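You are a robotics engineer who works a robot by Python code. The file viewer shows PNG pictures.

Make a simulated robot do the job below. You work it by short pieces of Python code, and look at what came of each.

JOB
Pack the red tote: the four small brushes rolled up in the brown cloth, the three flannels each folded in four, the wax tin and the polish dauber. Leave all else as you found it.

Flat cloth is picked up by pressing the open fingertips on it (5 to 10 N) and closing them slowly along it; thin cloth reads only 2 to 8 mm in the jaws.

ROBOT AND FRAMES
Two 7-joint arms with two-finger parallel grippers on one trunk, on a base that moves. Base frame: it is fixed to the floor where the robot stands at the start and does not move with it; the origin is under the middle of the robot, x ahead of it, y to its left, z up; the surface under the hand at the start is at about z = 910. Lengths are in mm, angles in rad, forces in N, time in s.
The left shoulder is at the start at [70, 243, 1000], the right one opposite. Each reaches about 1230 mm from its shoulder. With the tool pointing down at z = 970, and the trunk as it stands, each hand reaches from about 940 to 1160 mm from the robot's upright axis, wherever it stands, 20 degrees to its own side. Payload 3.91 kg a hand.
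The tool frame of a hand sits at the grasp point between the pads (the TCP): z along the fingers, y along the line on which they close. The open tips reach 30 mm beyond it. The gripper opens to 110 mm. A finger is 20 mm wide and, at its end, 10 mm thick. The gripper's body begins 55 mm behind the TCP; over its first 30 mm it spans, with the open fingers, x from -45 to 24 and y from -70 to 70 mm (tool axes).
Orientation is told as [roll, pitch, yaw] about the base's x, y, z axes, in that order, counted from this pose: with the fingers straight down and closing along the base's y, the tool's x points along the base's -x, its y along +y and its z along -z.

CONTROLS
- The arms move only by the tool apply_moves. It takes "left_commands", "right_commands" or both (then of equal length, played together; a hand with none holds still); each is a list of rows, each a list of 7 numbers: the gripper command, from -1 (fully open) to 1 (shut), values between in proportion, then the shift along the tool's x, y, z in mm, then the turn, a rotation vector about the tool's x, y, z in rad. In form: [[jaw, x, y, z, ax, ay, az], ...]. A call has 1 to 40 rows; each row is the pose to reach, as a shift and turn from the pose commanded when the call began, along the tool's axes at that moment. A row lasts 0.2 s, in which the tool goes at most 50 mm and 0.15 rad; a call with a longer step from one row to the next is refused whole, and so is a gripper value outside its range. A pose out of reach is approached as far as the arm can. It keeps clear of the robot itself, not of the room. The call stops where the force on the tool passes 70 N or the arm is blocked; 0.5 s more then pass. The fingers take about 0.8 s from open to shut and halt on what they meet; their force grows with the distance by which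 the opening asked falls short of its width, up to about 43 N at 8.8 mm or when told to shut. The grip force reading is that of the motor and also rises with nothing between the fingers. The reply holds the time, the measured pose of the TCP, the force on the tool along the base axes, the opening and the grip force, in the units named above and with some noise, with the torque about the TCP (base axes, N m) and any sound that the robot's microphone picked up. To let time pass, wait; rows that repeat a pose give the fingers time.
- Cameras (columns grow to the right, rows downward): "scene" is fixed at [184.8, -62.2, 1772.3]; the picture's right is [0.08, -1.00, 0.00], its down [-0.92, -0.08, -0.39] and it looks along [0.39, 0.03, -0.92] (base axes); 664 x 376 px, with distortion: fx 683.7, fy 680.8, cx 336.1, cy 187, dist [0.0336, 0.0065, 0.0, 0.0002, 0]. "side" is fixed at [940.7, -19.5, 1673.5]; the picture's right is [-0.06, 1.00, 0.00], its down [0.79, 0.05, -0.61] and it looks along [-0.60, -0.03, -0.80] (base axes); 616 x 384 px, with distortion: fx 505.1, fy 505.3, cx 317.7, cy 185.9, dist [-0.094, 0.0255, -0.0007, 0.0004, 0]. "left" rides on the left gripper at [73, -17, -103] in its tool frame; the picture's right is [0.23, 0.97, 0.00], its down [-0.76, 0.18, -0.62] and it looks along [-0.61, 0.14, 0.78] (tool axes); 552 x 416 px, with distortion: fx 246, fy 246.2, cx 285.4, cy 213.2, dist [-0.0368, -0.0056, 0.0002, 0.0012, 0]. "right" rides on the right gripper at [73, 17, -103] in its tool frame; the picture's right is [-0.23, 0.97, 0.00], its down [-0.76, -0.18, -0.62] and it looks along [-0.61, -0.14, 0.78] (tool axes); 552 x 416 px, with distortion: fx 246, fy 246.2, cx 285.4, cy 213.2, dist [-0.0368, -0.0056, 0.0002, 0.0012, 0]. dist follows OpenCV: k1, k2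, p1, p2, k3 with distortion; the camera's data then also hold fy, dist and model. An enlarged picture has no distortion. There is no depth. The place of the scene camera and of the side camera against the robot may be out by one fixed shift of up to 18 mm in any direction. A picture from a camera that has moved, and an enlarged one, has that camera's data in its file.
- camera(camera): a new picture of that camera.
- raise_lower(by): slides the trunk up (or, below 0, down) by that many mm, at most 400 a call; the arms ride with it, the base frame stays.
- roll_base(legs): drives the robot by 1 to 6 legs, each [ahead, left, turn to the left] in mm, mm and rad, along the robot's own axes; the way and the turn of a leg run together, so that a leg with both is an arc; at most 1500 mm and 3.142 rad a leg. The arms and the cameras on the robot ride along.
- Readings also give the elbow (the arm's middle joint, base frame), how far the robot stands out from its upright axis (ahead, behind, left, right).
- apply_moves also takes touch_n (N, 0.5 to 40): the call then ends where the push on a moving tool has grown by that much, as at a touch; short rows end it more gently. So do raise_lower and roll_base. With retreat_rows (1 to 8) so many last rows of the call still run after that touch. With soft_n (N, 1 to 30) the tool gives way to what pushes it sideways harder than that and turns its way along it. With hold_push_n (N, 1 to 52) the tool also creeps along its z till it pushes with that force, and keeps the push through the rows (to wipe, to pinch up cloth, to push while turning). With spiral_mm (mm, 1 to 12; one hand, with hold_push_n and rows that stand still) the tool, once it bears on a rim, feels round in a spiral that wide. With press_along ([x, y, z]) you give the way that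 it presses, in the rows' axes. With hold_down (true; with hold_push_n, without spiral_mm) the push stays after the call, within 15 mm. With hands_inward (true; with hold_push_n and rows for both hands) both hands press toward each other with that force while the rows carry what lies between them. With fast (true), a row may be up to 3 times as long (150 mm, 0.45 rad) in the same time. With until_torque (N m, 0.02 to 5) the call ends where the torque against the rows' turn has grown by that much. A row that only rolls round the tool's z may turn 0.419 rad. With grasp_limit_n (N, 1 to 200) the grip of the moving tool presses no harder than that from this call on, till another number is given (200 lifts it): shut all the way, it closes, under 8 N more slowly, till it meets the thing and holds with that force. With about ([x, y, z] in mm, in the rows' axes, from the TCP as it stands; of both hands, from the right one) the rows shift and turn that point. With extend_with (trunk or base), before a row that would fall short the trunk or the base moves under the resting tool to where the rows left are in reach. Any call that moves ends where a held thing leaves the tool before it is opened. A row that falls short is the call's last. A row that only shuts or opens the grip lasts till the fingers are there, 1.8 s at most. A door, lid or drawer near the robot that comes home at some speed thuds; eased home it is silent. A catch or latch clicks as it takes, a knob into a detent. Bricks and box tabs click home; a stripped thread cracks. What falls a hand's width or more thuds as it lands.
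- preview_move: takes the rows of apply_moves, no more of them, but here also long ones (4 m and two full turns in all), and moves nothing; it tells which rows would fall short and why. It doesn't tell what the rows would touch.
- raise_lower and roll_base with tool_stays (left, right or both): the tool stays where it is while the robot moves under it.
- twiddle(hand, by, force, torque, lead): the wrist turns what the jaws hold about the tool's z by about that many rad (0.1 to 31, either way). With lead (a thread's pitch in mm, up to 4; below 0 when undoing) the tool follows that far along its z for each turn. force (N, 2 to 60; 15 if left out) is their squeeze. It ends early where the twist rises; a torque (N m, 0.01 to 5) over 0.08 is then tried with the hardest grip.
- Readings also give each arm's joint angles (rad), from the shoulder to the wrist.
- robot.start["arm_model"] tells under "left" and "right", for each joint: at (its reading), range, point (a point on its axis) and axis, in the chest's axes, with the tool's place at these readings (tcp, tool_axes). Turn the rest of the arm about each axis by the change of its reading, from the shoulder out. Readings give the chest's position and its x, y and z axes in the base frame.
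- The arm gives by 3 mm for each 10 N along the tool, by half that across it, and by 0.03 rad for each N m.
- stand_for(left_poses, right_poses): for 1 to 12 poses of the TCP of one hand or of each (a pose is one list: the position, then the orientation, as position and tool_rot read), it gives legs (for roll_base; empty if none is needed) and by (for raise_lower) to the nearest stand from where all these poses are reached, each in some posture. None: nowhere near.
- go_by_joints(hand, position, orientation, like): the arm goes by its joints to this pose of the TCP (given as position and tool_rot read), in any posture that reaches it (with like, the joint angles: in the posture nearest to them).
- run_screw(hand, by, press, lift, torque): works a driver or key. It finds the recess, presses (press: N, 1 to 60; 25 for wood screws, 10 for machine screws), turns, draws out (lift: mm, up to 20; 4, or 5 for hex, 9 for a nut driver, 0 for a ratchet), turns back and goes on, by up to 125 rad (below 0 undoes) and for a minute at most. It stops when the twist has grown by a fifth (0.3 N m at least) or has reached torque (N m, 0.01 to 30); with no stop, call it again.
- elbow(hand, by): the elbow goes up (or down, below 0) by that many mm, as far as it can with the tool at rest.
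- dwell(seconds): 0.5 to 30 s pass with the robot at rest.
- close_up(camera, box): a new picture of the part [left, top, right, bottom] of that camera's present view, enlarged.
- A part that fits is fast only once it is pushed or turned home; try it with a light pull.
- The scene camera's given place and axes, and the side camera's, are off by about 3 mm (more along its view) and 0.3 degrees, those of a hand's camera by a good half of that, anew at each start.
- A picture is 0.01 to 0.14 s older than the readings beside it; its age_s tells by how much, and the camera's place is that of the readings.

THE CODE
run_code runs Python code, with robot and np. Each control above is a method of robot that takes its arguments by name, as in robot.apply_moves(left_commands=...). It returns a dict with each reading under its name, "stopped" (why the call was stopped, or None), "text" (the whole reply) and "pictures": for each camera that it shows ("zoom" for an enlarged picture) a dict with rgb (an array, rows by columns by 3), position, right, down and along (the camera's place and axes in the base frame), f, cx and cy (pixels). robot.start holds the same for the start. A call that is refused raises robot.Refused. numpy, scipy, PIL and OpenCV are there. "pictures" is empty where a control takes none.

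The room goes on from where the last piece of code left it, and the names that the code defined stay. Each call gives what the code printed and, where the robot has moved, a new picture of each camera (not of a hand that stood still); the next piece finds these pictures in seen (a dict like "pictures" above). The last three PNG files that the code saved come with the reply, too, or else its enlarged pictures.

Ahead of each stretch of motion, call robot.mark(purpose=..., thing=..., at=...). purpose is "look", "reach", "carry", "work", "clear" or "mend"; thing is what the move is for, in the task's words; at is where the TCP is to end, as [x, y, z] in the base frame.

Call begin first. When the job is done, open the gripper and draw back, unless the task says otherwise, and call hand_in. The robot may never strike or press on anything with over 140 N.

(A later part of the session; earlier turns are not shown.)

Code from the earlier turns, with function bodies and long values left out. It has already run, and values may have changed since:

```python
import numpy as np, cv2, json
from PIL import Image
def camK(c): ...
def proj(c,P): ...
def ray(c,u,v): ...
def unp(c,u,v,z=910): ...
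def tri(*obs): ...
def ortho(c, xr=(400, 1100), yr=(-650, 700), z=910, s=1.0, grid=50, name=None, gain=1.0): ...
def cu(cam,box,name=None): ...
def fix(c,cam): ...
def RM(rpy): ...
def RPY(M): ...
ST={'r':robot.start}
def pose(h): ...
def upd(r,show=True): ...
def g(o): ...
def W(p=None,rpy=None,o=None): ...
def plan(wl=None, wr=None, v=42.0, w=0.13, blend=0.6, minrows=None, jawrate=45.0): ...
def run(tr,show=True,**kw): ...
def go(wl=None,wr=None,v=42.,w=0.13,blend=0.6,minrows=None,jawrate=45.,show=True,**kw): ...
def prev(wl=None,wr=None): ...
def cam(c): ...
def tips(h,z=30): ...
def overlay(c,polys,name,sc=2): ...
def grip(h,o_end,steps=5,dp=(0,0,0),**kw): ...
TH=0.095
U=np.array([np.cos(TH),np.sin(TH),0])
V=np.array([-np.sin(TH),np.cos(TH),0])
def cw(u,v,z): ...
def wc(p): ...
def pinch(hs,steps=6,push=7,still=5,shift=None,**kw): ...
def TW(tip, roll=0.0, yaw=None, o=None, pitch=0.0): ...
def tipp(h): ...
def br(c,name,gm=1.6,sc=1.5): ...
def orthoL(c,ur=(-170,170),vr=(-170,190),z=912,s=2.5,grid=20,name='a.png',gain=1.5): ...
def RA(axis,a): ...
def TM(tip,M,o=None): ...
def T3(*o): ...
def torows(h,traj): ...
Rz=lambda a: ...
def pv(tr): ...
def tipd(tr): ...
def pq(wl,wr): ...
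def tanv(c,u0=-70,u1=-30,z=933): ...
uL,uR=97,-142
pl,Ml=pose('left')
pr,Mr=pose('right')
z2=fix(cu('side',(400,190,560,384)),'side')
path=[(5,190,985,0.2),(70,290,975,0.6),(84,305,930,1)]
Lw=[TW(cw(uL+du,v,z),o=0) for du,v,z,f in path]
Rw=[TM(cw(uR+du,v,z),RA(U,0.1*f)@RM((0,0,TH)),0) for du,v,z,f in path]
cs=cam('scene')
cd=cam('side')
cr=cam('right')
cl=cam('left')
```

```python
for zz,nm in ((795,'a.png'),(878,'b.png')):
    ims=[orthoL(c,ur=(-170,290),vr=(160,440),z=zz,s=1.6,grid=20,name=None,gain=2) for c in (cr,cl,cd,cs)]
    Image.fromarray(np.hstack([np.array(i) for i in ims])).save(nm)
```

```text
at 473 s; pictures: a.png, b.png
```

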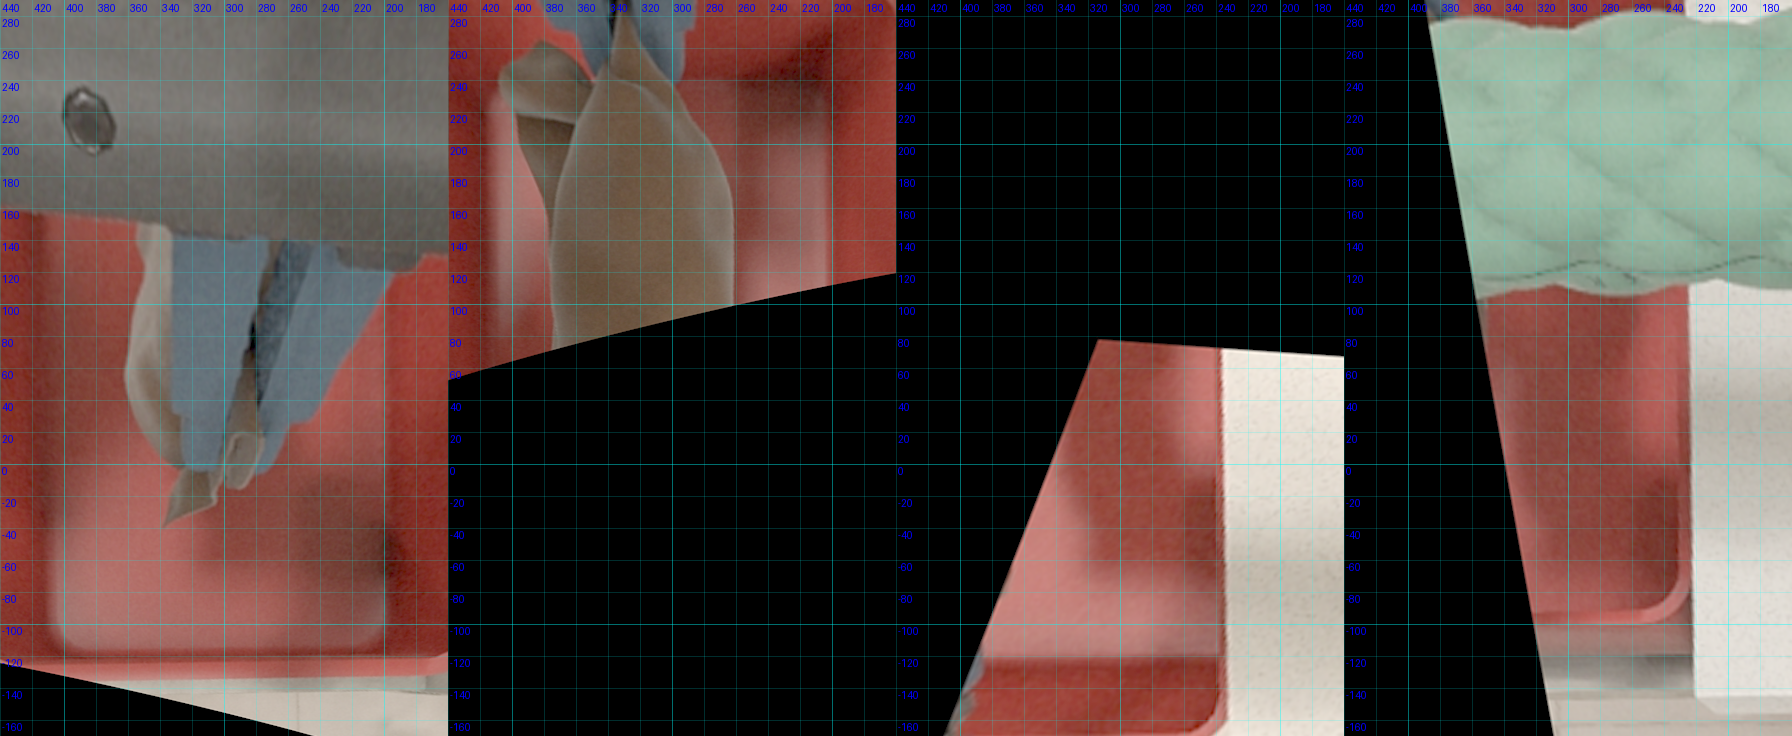

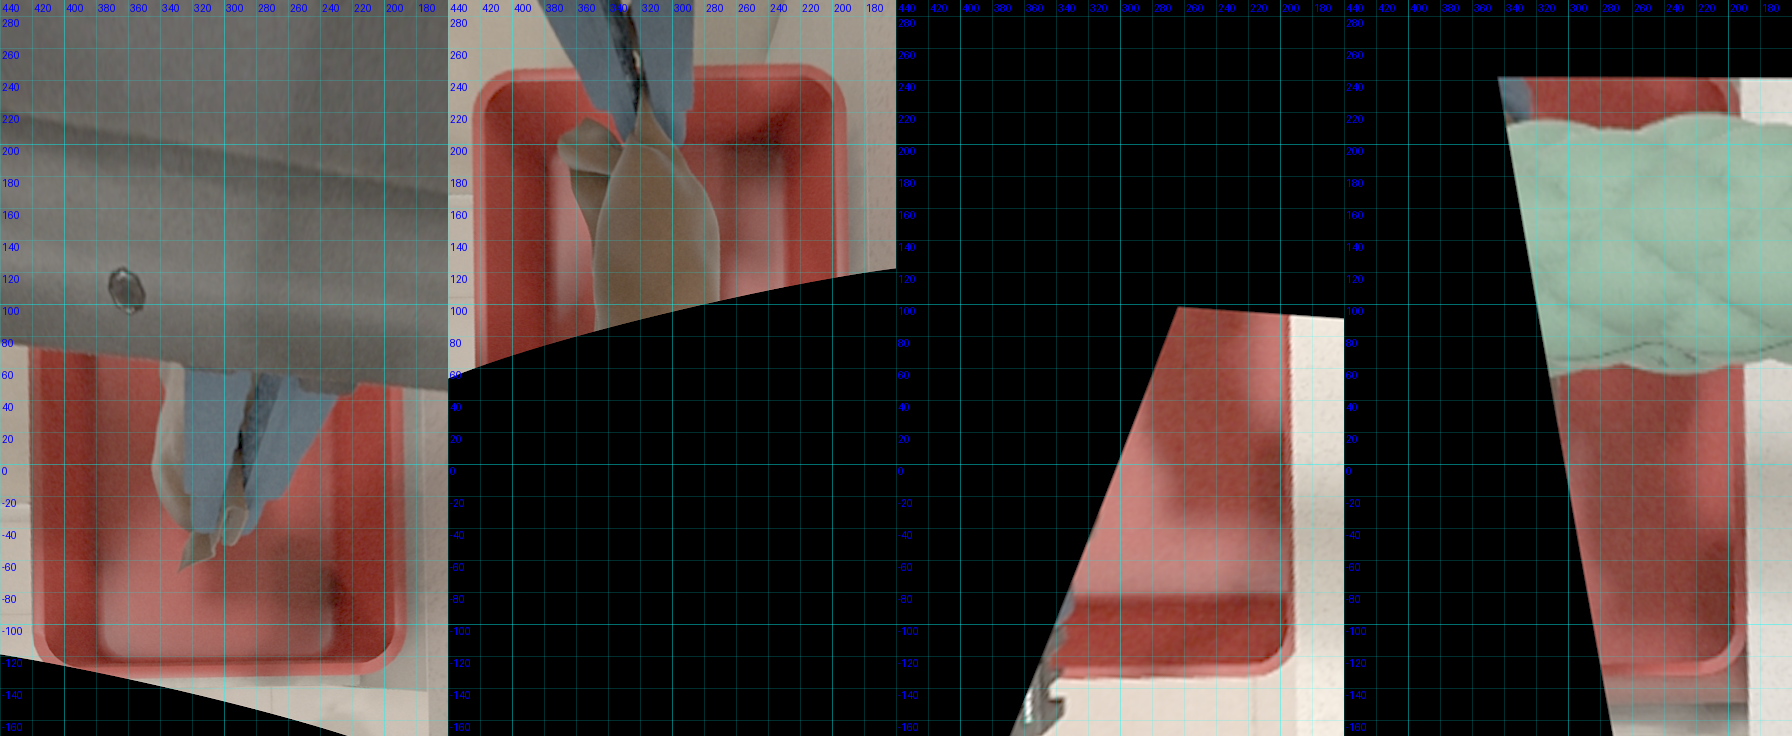

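```python
robot.mark(purpose='carry',thing='brown cloth roll',at=[float(x) for x in cw(179,372,830)])
path=[(82,303,852,0.1),(82,318,836,0.12),(82,348,820,0.15),(82,372,809,0.17)]
Lw=[TW(cw(uL+du,v,z),o=0) for du,v,z,f in path]; Rw=[TM(cw(uR+du,v,z),RA(U,f)@RM((0,0,TH)),0) for du,v,z,f in path]
tr=plan(Lw,Rw,v=[24,14,14,12]); r=pv(tr)
if 'every row' in r['text']:
    run(tr)
    go([TW(cw(uL+82,373,799),o=0)],[TM(cw(uR+82,373,800),RA(U,0.17)@RM((0,0,TH)),0)],v=3,touch_n=2.5)
cs=cam('scene'); cd=cam('side'); cr=cam('right'); cl=cam('left')
br(cl,'zl.png',gm=2,sc=2); br(cr,'zr.png',gm=2,sc=2)
```

```text
every row is in reach
t=475.4 stop=None
 left: [784.1, 555.8, 839.0] rot [-0.002, -0.002, 0.096] F [-0.9, -0.1, 0.6] open 5.2 grip 31.9
 right: [545.9, 529.3, 839.3] rot [0.171, 0.007, 0.094] F [0.7, -1.3, 1.8] open 5.3 grip 31.9
t=476.6 stop=stopped in row 4 (right hand): the force on the tool changed by as much as was asked; the commanded pose now lies on the row's line, as far along as the tool got
 left: [784.0, 555.7, 838.0] rot [-0.002, -0.002, 0.096] F [-0.8, 0.3, 1.0] open 5.2 grip 32.4
 right: [546.1, 529.1, 838.8] rot [0.171, 0.007, 0.094] F [0.1, -1.1, 1.2] open 5.3 grip 32.2
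at 477 s; pictures: scene, right, left, side, zl.png, zr.png
```

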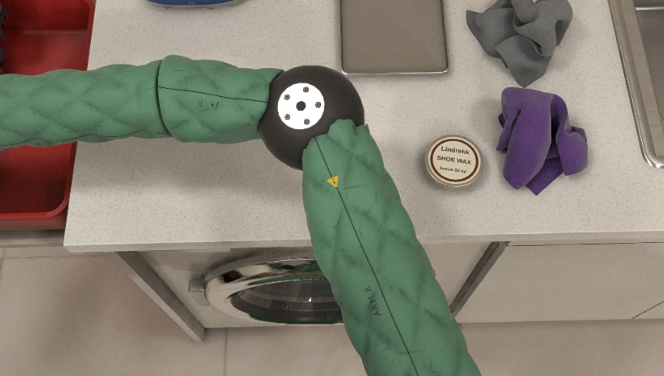

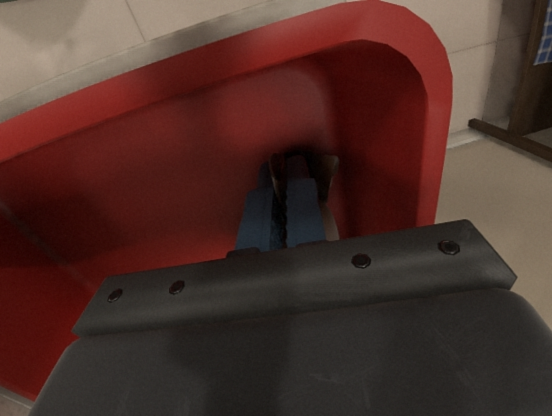

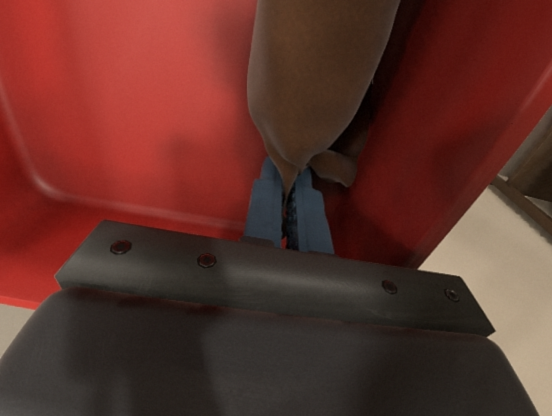

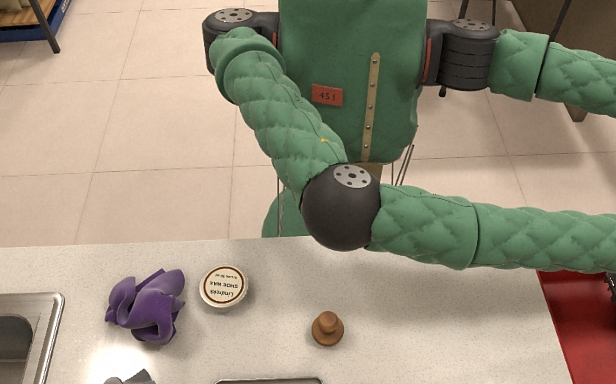

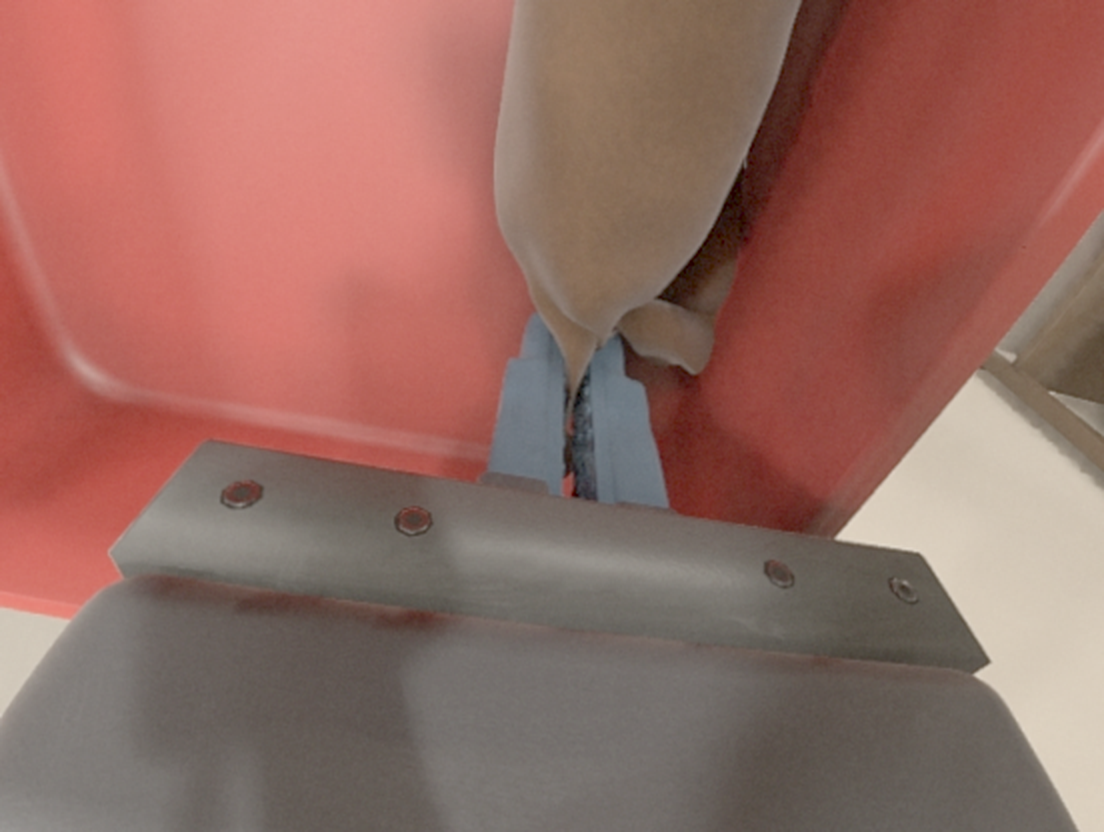

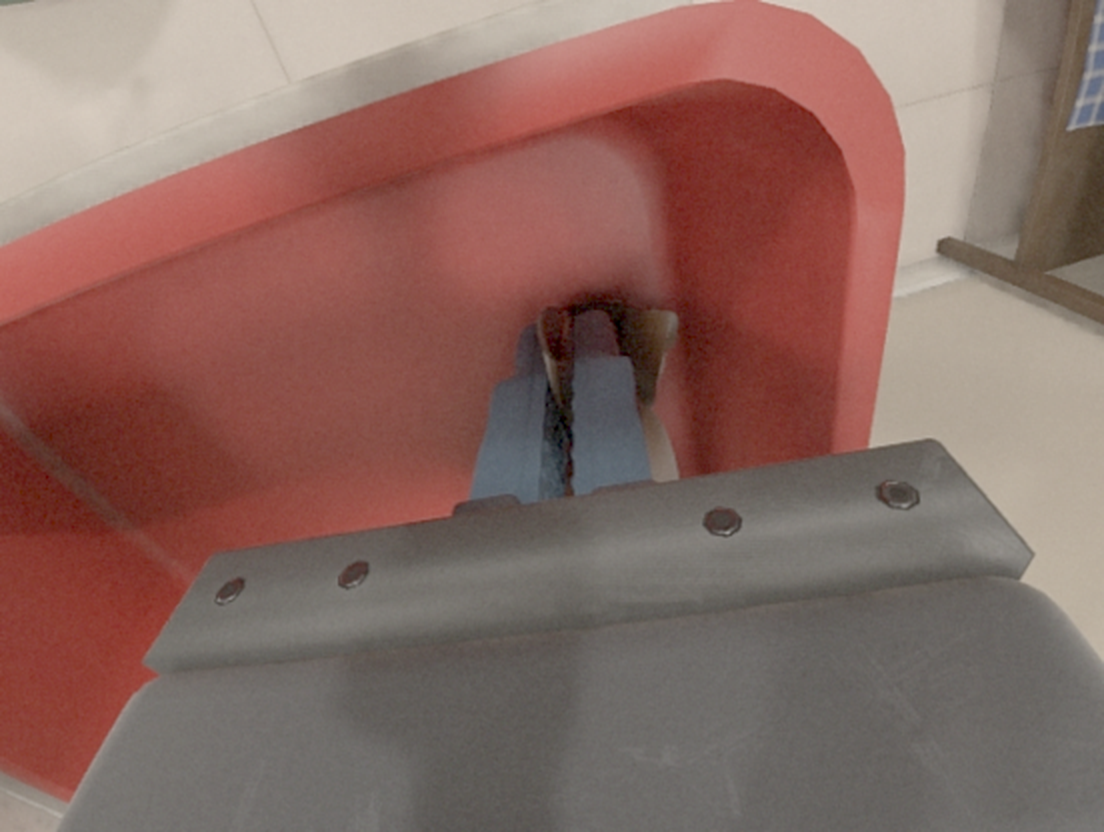

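```python
robot.mark(purpose='mend',thing='brown cloth roll',at=[float(x) for x in cw(179,386,895)])
path=[(82,372,850,0.17),(82,378,872,0.2),(82,387,868,0.24)]
Lw=[TW(cw(uL+du,v,z),o=0) for du,v,z,f in path]; Rw=[TM(cw(uR+du,v,z),RA(U,f)@RM((0,0,TH)),0) for du,v,z,f in path]
Lw2=Lw+[TW(cw(uL+82,386,812),o=0)]; Rw2=Rw+[TM(cw(uR+82,386,812),RA(U,0.24)@RM((0,0,TH)),0)]
r=pv(plan(Lw2,Rw2,v=14))
if 'every row' in r['text']:
    go(Lw,Rw,v=[18,14,8])
cr=cam('right'); cl=cam('left')
br(cl,'zl.png',gm=2.2,sc=2); br(cr,'zr.png',gm=2.2,sc=2)
```

```text
every row is in reach
t=478.4 stop=None
 left: [782.8, 571.2, 897.7] rot [0.005, 0.0, 0.096] F [-1.5, 0.0, -0.6] open 5.2 grip 32.3
 right: [544.8, 542.4, 896.6] rot [0.237, -0.005, 0.098] F [0.8, -0.9, -0.2] open 5.3 grip 31.4
at 478 s; pictures: scene, right, left, side, zl.png, zr.png
```

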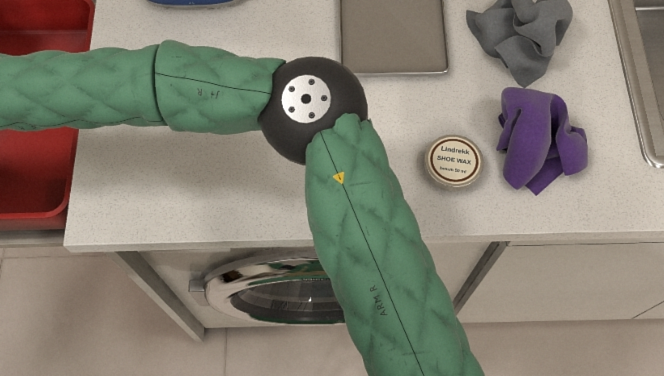

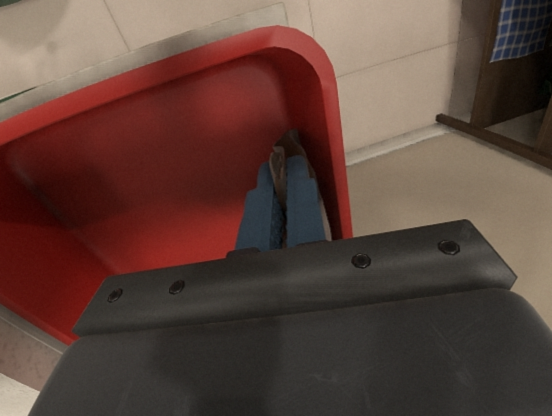

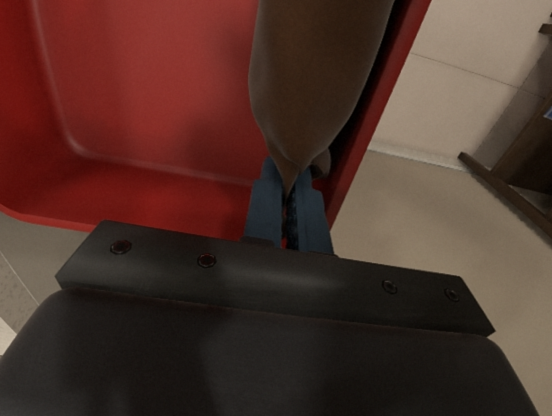

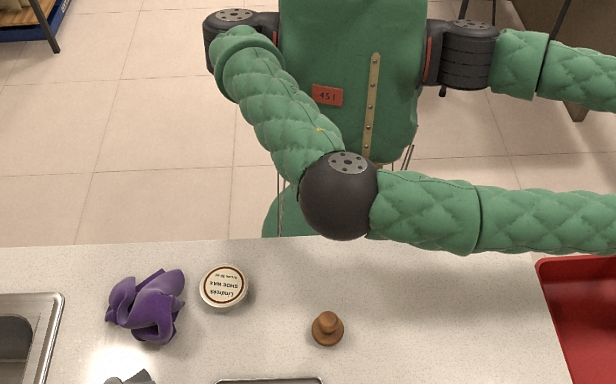

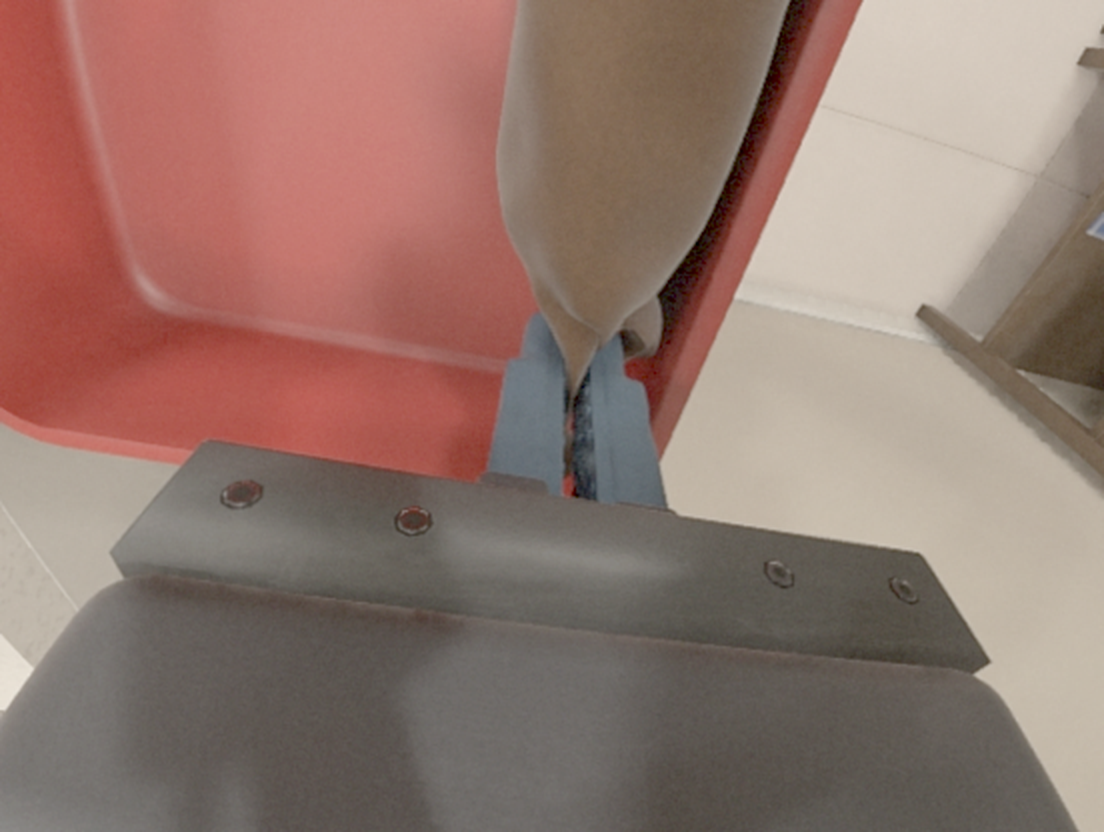

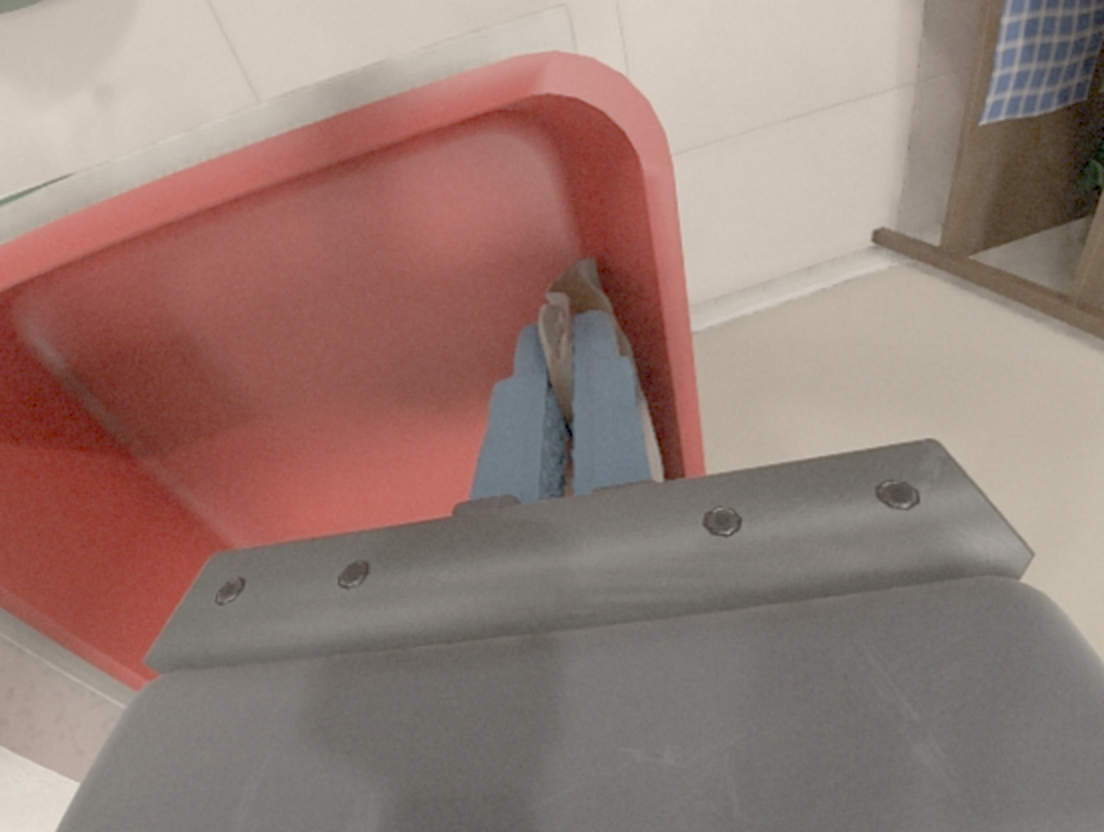

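```python
robot.mark(purpose='carry',thing='brown cloth roll',at=[float(x) for x in cw(179,384,839)])
MRt=RA(U,0.24)@RM((0,0,TH))
go([TW(cw(uL+82,386,835),o=0),TW(cw(uL+82,384,810),o=0)],[TM(cw(uR+82,386,835),MRt,0),TM(cw(uR+82,384,812),MRt,0)],v=6,touch_n=4)
cr=cam('right'); cl=cam('left')
z1=cu('left',(200,0,460,230)); br(z1,'z1.png',gm=2.4,sc=2); z2=cu('right',(210,100,400,260)); br(z2,'z2.png',gm=2.6,sc=2)
```

```text
t=481.5 stop=None
 left: [782.8, 568.2, 839.8] rot [-0.004, 0.002, 0.096] F [-0.6, 0.2, 0.2] open 5.2 grip 31.8
 right: [545.7, 538.1, 841.5] rot [0.244, -0.005, 0.098] F [0.2, -1.1, 0.5] open 5.3 grip 31.9
at 482 s; pictures: scene, right, left, side, z1.png, z2.png
```

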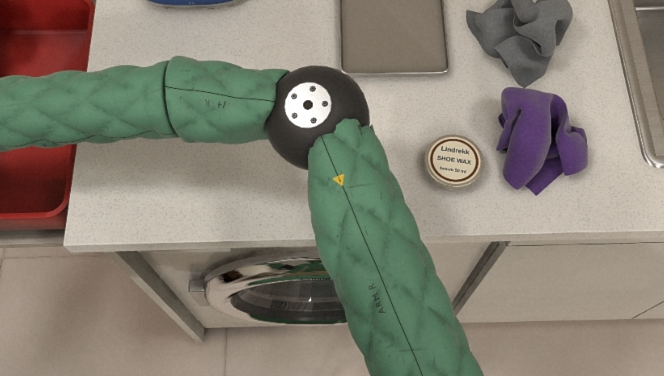

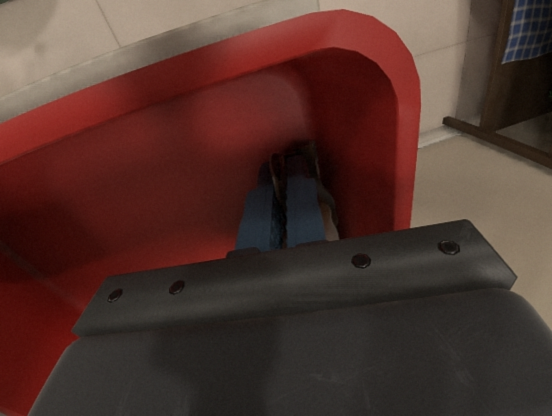

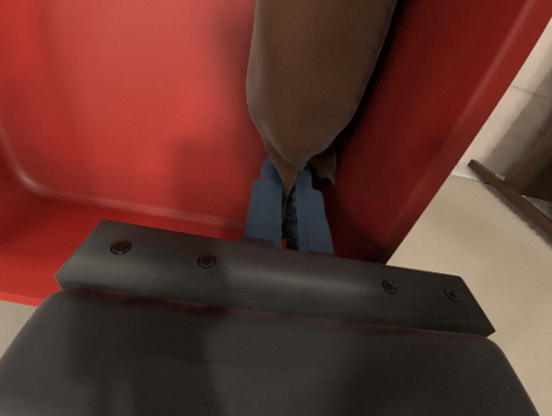

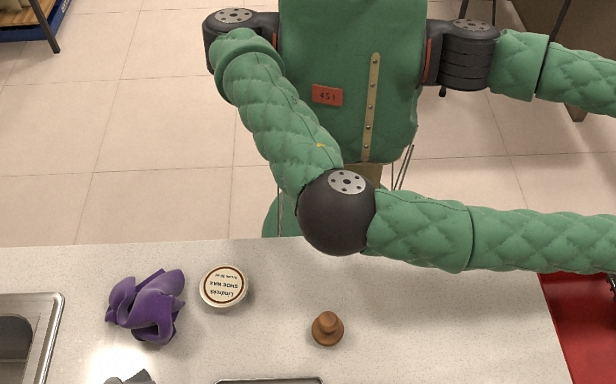

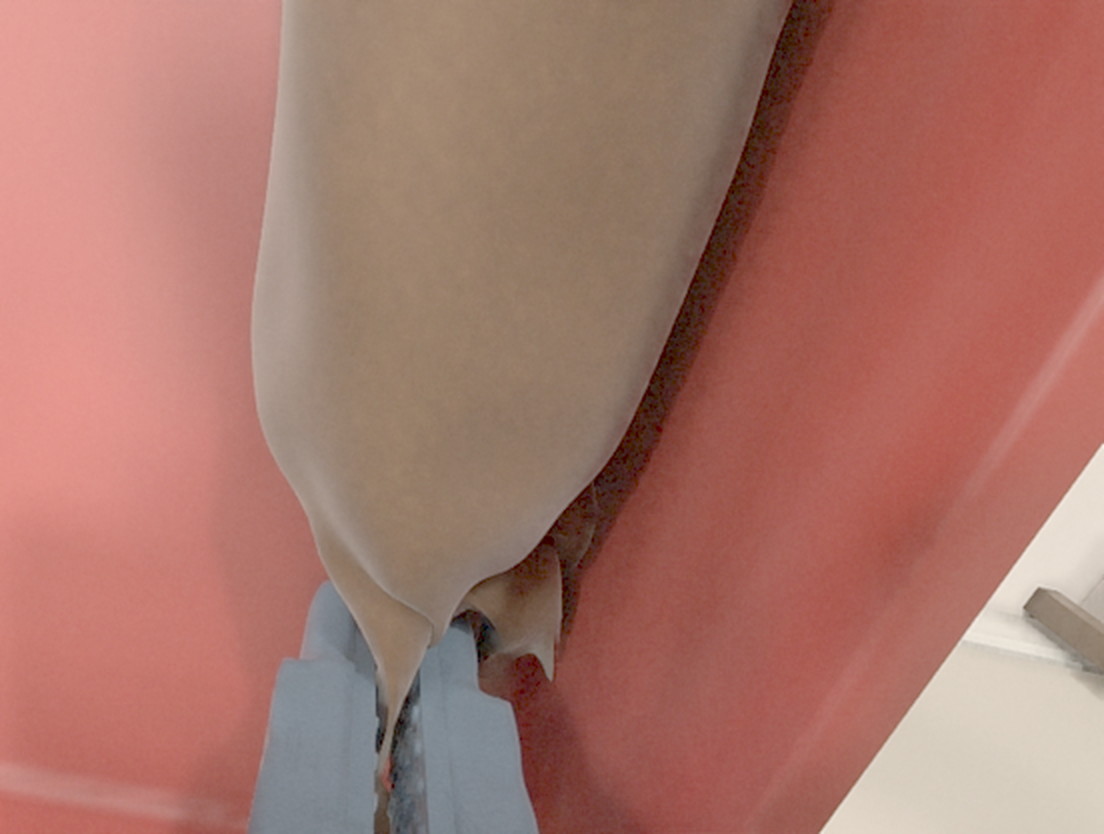

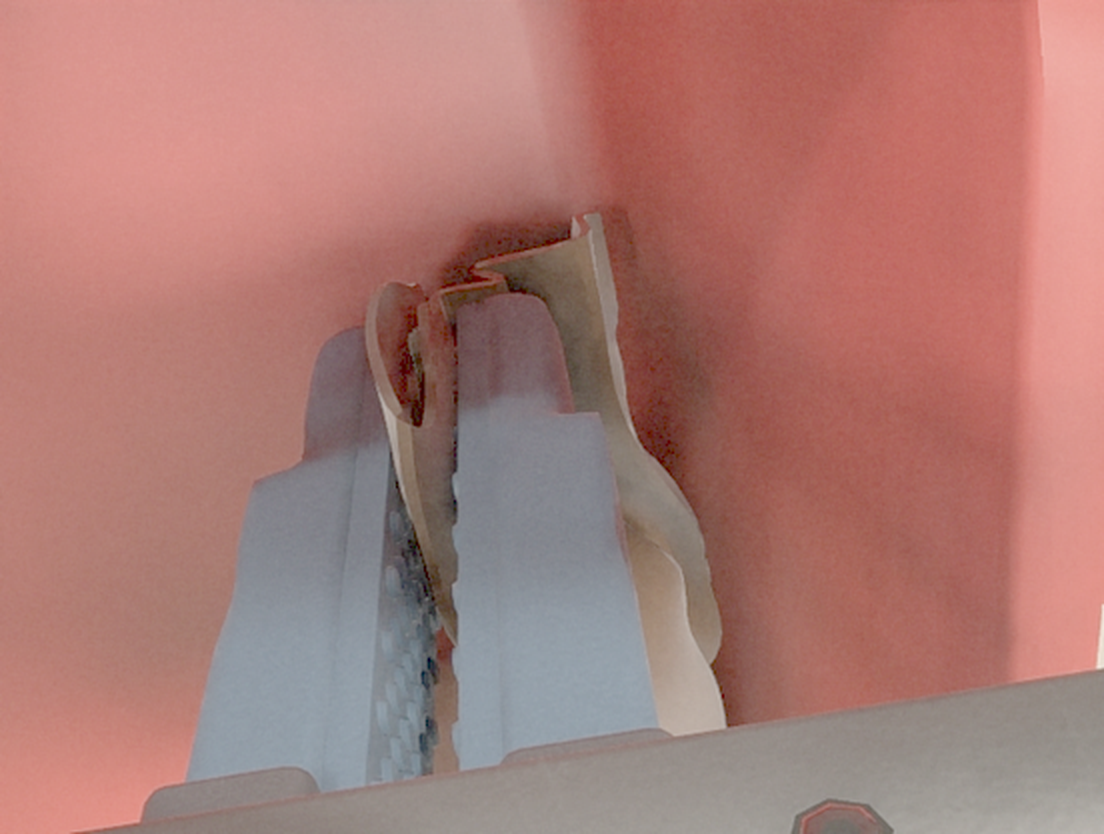

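```python
z1=cu('left',(330,0,430,100)); br(z1,'z1.png',gm=3.5,sc=1.5)
z2=cu('left',(290,100,380,200)); br(z2,'z2.png',gm=3.5,sc=1.5)
```

```text
at 482 s; pictures: z1.png, z2.png
```

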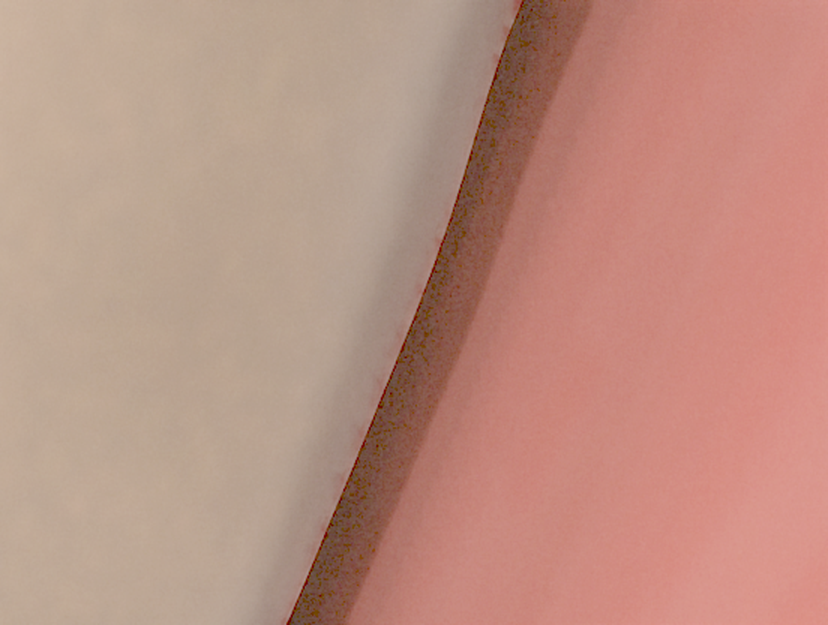

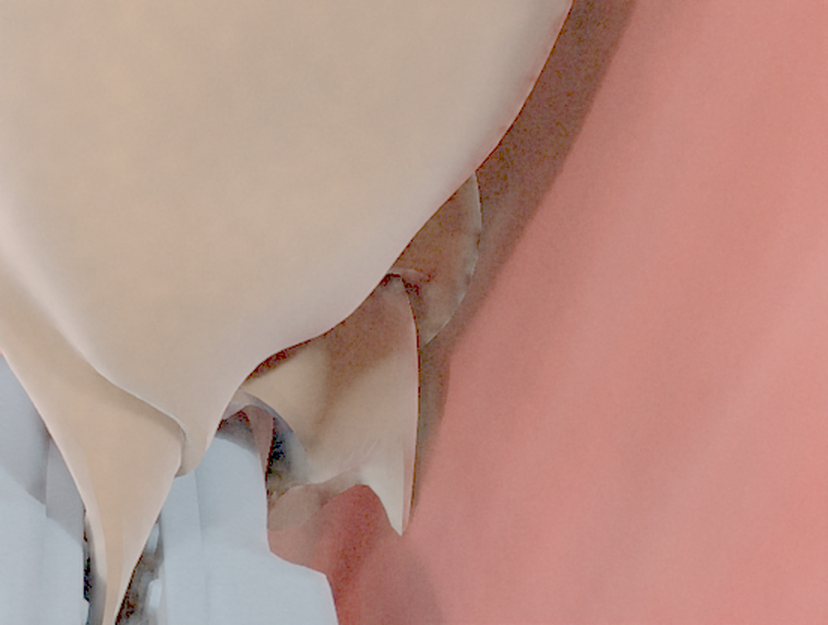

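```python
M0=RM((0,0,TH))
for a,v0 in ((0.7,245),(0.6,245),(0.5,245),(0.6,235),(0.5,235),(0.4,240)):
    path=[(370,860,0,0.2),(300,880,-0.3*a/0.5,-0.15),(v0,868,-a,-a),(v0+8,836,-a,-a),(v0+35,820,-0.6*a,-0.55*a),(330,811,-0.1,0.02),(384,810,0,0.24)]
    Lw=[TM(cw(uL+82,v,z),RA(U,l)@M0,0) for v,z,l,r_ in path]; Rw=[TM(cw(uR+82,v,z),RA(U,r_)@M0,0) for v,z,l,r_ in path]
    tr=plan(Lw,Rw,v=20,w=0.1); print(a,v0,len(tr['left']),end=' '); r=pv(tr)
```

```text
0.7 245 27 right hand would fall short: row 10, 11, 12, 13, 14, 15, 16, 17, 18, 19, 20 (row 10: the arm would meet the robot's body; short by 6.0 mm and 0.07 rad; another posture of the arm reaches the last pose; with extend_with the robot looks for a place from which the rows are in reach)
0.6 245 24 right hand would fall short: row 10, 11, 12, 13, 14, 15, 16, 17 (row 10: joint 2 at its end (1 is at the shoulder); short by 10.0 mm and 0.105 rad; another posture of the arm reaches the last pose; with extend_with the robot looks for a place from which the rows are in reach)
0.5 245 22 right hand would fall short: row 11, 12, 13, 14 (row 11: the arm would meet the robot's body; short by 11.0 mm and 0.07 rad; another posture of the arm reaches the last pose; with extend_with the robot looks for a place from which the rows are in reach)
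0.6 235 24 right hand would fall short: row 10, 11, 12, 13, 14, 15 (row 10: the arm would meet the robot's body; short by 6.0 mm and 0.052 rad; another posture of the arm reaches the last pose; with extend_with the robot looks for a place from which the rows are in reach)
0.5 235 22 every row is in reach
0.4 240 20 every row is in reach
at 482 s; pictures: scene, side
```

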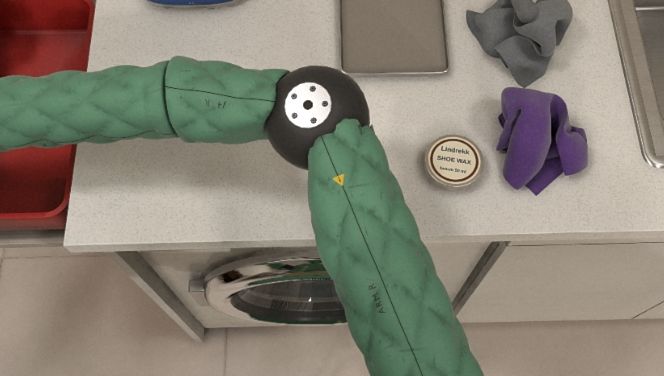

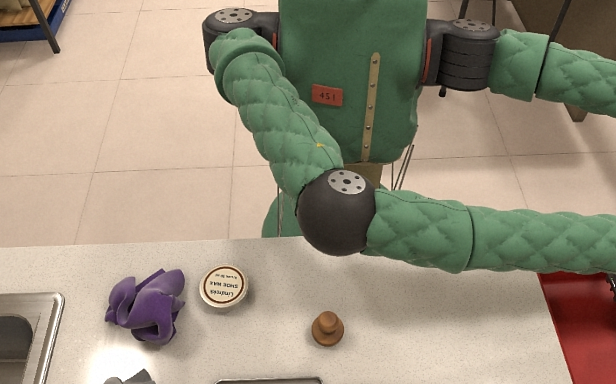

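```python
robot.mark(purpose='mend',thing='brown cloth roll',at=[float(x) for x in cw(179,256,889)])
path=[(378,860,0,0.2),(300,882,-0.45,-0.15),(236,868,-0.8,-0.5)]
Lw=[TM(cw(uL+82,v,z),RA(U,l)@M0,0) for v,z,l,r_ in path]; Rw=[TM(cw(uR+82,v,z),RA(U,r_)@M0,0) for v,z,l,r_ in path]
go(Lw,Rw,v=22,w=0.11)
cr=cam('right'); cl=cam('left')
z1=cu('left',(200,0,460,230)); br(z1,'z1.png',gm=2.4,sc=1.5); z2=cu('right',(210,80,400,260)); br(z2,'z2.png',gm=2.4,sc=1.5)
z3=fix(cu('side',(520,230,616,384)),'side'); br(z3,'z3.png',gm=2,sc=1.5)
```

```text
t=484.8 stop=None
 left: [794.6, 442.3, 889.0] rot [-0.796, 0.0, 0.087] F [-1.3, 0.2, -0.7] open 5.0 grip 31.0
 right: [557.3, 412.9, 894.3] rot [-0.499, 0.005, 0.094] F [0.7, 1.4, -0.9] open 5.0 grip 30.8
at 485 s; pictures: scene, right, left, side, z1.png, z2.png, z3.png
```

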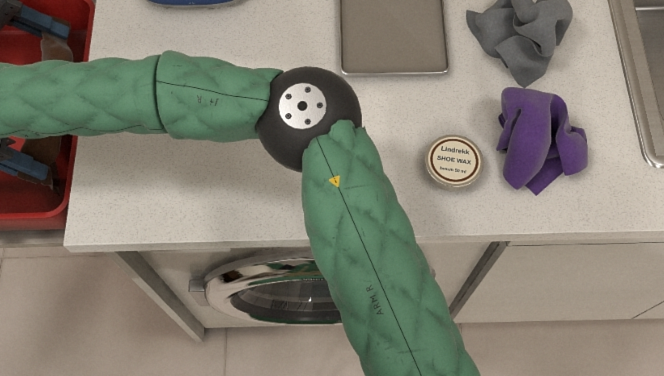

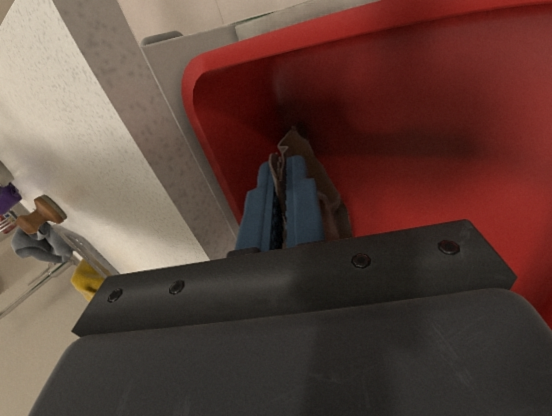

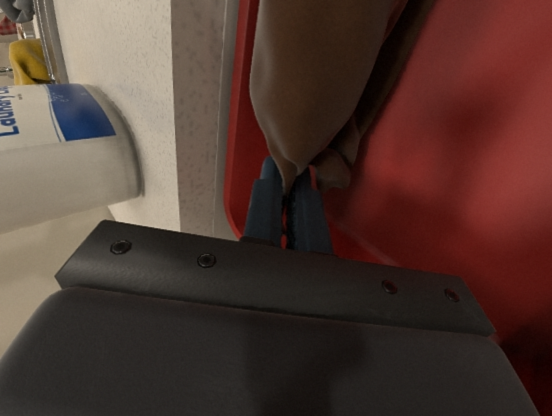

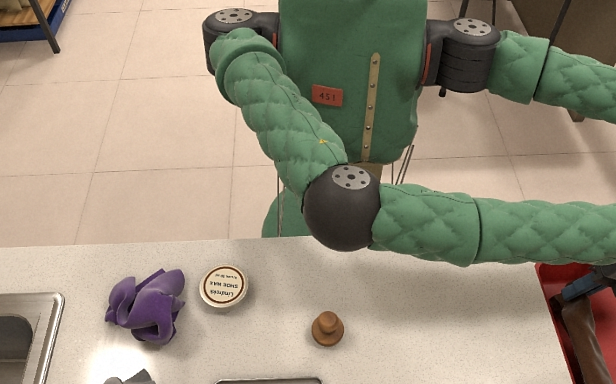

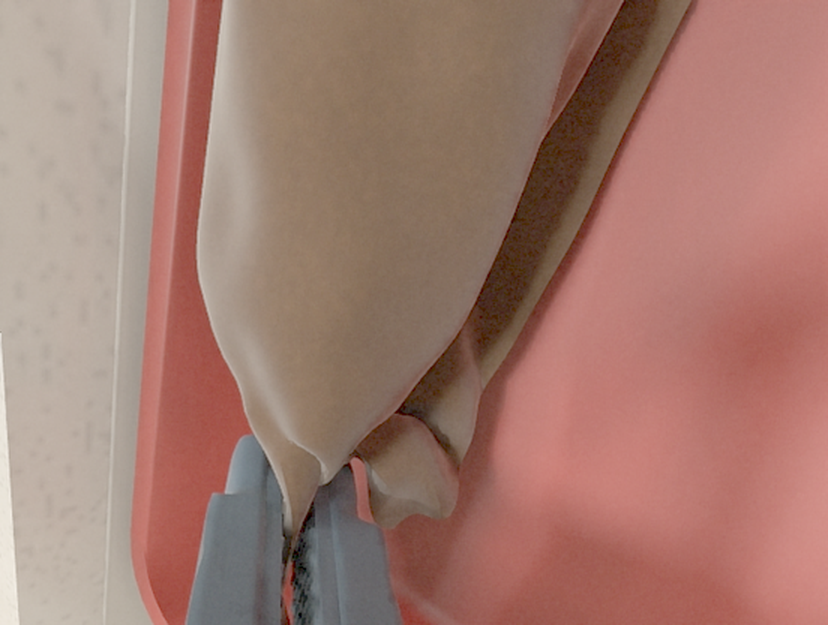

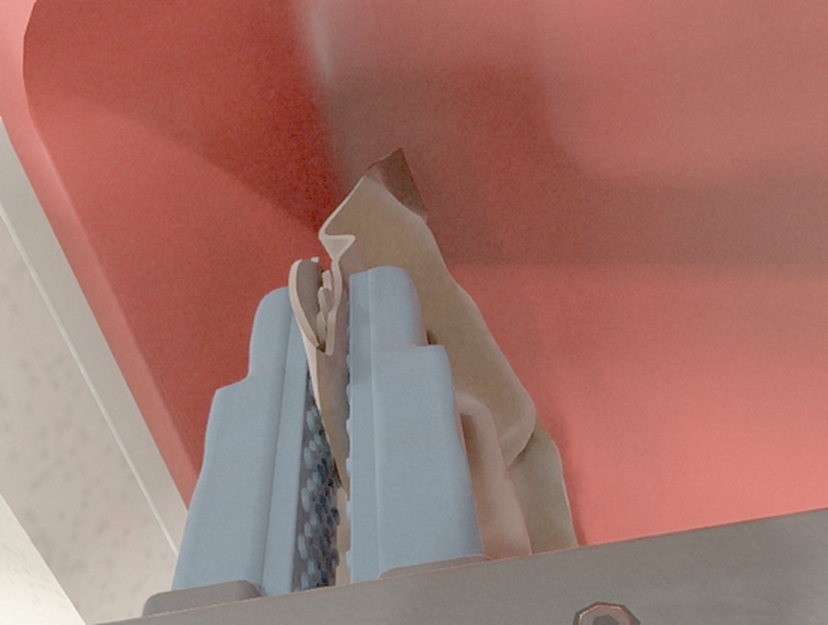

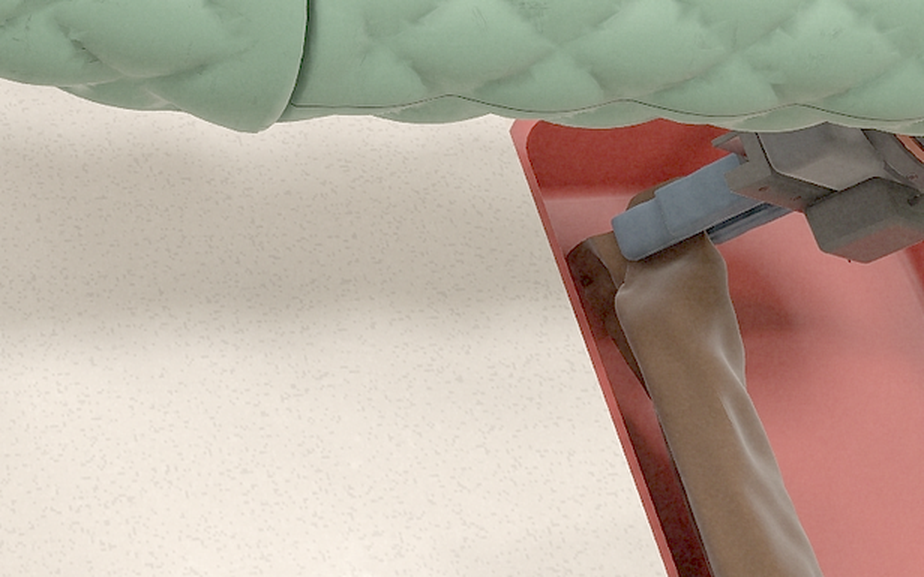

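```python
k=1.5
print('near corner',T3((z2,402/k,148/k),(z3,569/k,257/k)))
for zz in (812,822,832):
    print(zz,[wc(unp(z1,u/k,v/k,zz)).round() for u,v in ((690,0),(590,200),(500,365))],[wc(unp(z2,u/k,v/k,zz)).round() for u,v in ((402,148),(480,320),(560,460),(578,545))],[wc(unp(z3,u/k,v/k,zz)).round() for u,v in ((569,257),(612,335),(650,400))])
print('core silhouette',[[wc(unp(z1,u/k,v/k,zz)).round() for u,v in ((620,0),(500,250))] for zz in (850,860)])
```

```text
near corner (array([-74.4, 228.5, 820.4]), array([1., 1.]))
812 [array([ 78., 256., 812.]), array([112., 254., 812.]), array([151., 250., 812.])] [array([-72., 223., 812.]), array([-30., 236., 812.]), array([ 12., 252., 812.]), array([ 42., 255., 812.])] [array([-77., 233., 812.]), array([-35., 241., 812.]), array([ -2., 249., 812.])]
822 [array([ 80., 260., 822.]), array([112., 258., 822.]), array([148., 254., 822.])] [array([-76., 229., 822.]), array([-36., 240., 822.]), array([  3., 256., 822.]), array([ 32., 259., 822.])] [array([-73., 228., 822.]), array([-31., 236., 822.]), array([  1., 244., 822.])]
832 [array([ 82., 264., 832.]), array([111., 262., 832.]), array([145., 259., 832.])] [array([-79., 234., 832.]), array([-42., 245., 832.]), array([ -6., 260., 832.]), array([ 21., 262., 832.])] [array([-68., 223., 832.]), array([-28., 231., 832.]), array([  5., 238., 832.])]
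core silhouette [[array([ 86., 261., 850.]), array([122., 258., 850.])], [array([ 88., 266., 860.]), array([121., 263., 860.])]]
at 485 s; pictures: none, as the robot has not moved
```

```python
robot.mark(purpose='carry',thing='brown cloth roll',at=[float(x) for x in cw(179,378,840)])
path=[(240,857,-0.8,-0.48),(275,838,-0.55,-0.3),(305,822,-0.28,-0.15),(335,812,-0.03,0.02),(378,810.5,0,0.21)]
Lw=[TM(cw(uL+82,v,z),RA(U,l)@M0,0) for v,z,l,r_ in path]; Rw=[TM(cw(uR+82,v,z+1),RA(U,r_)@M0,0) for v,z,l,r_ in path]
tr=plan(Lw,Rw,v=[8,16,16,16,16],w=0.11); r=pv(tr)
if 'every row' in r['text']: run(tr)
z1=cu('left',(200,0,460,230)); br(z1,'z1.png',gm=2.4,sc=1.5); z2=cu('right',(210,100,400,260)); br(z2,'z2.png',gm=2.6,sc=1.5)
```

```text
every row is in reach
t=488.5 stop=None
 left: [782.6, 561.7, 840.4] rot [-0.002, -0.002, 0.096] F [-0.8, -0.2, 0.5] open 4.9 grip 31.2
 right: [546.6, 533.5, 841.7] rot [0.209, -0.002, 0.092] F [0.0, -1.3, 2.5] open 5.0 grip 30.4
at 489 s; pictures: scene, right, left, side, z1.png, z2.png
```

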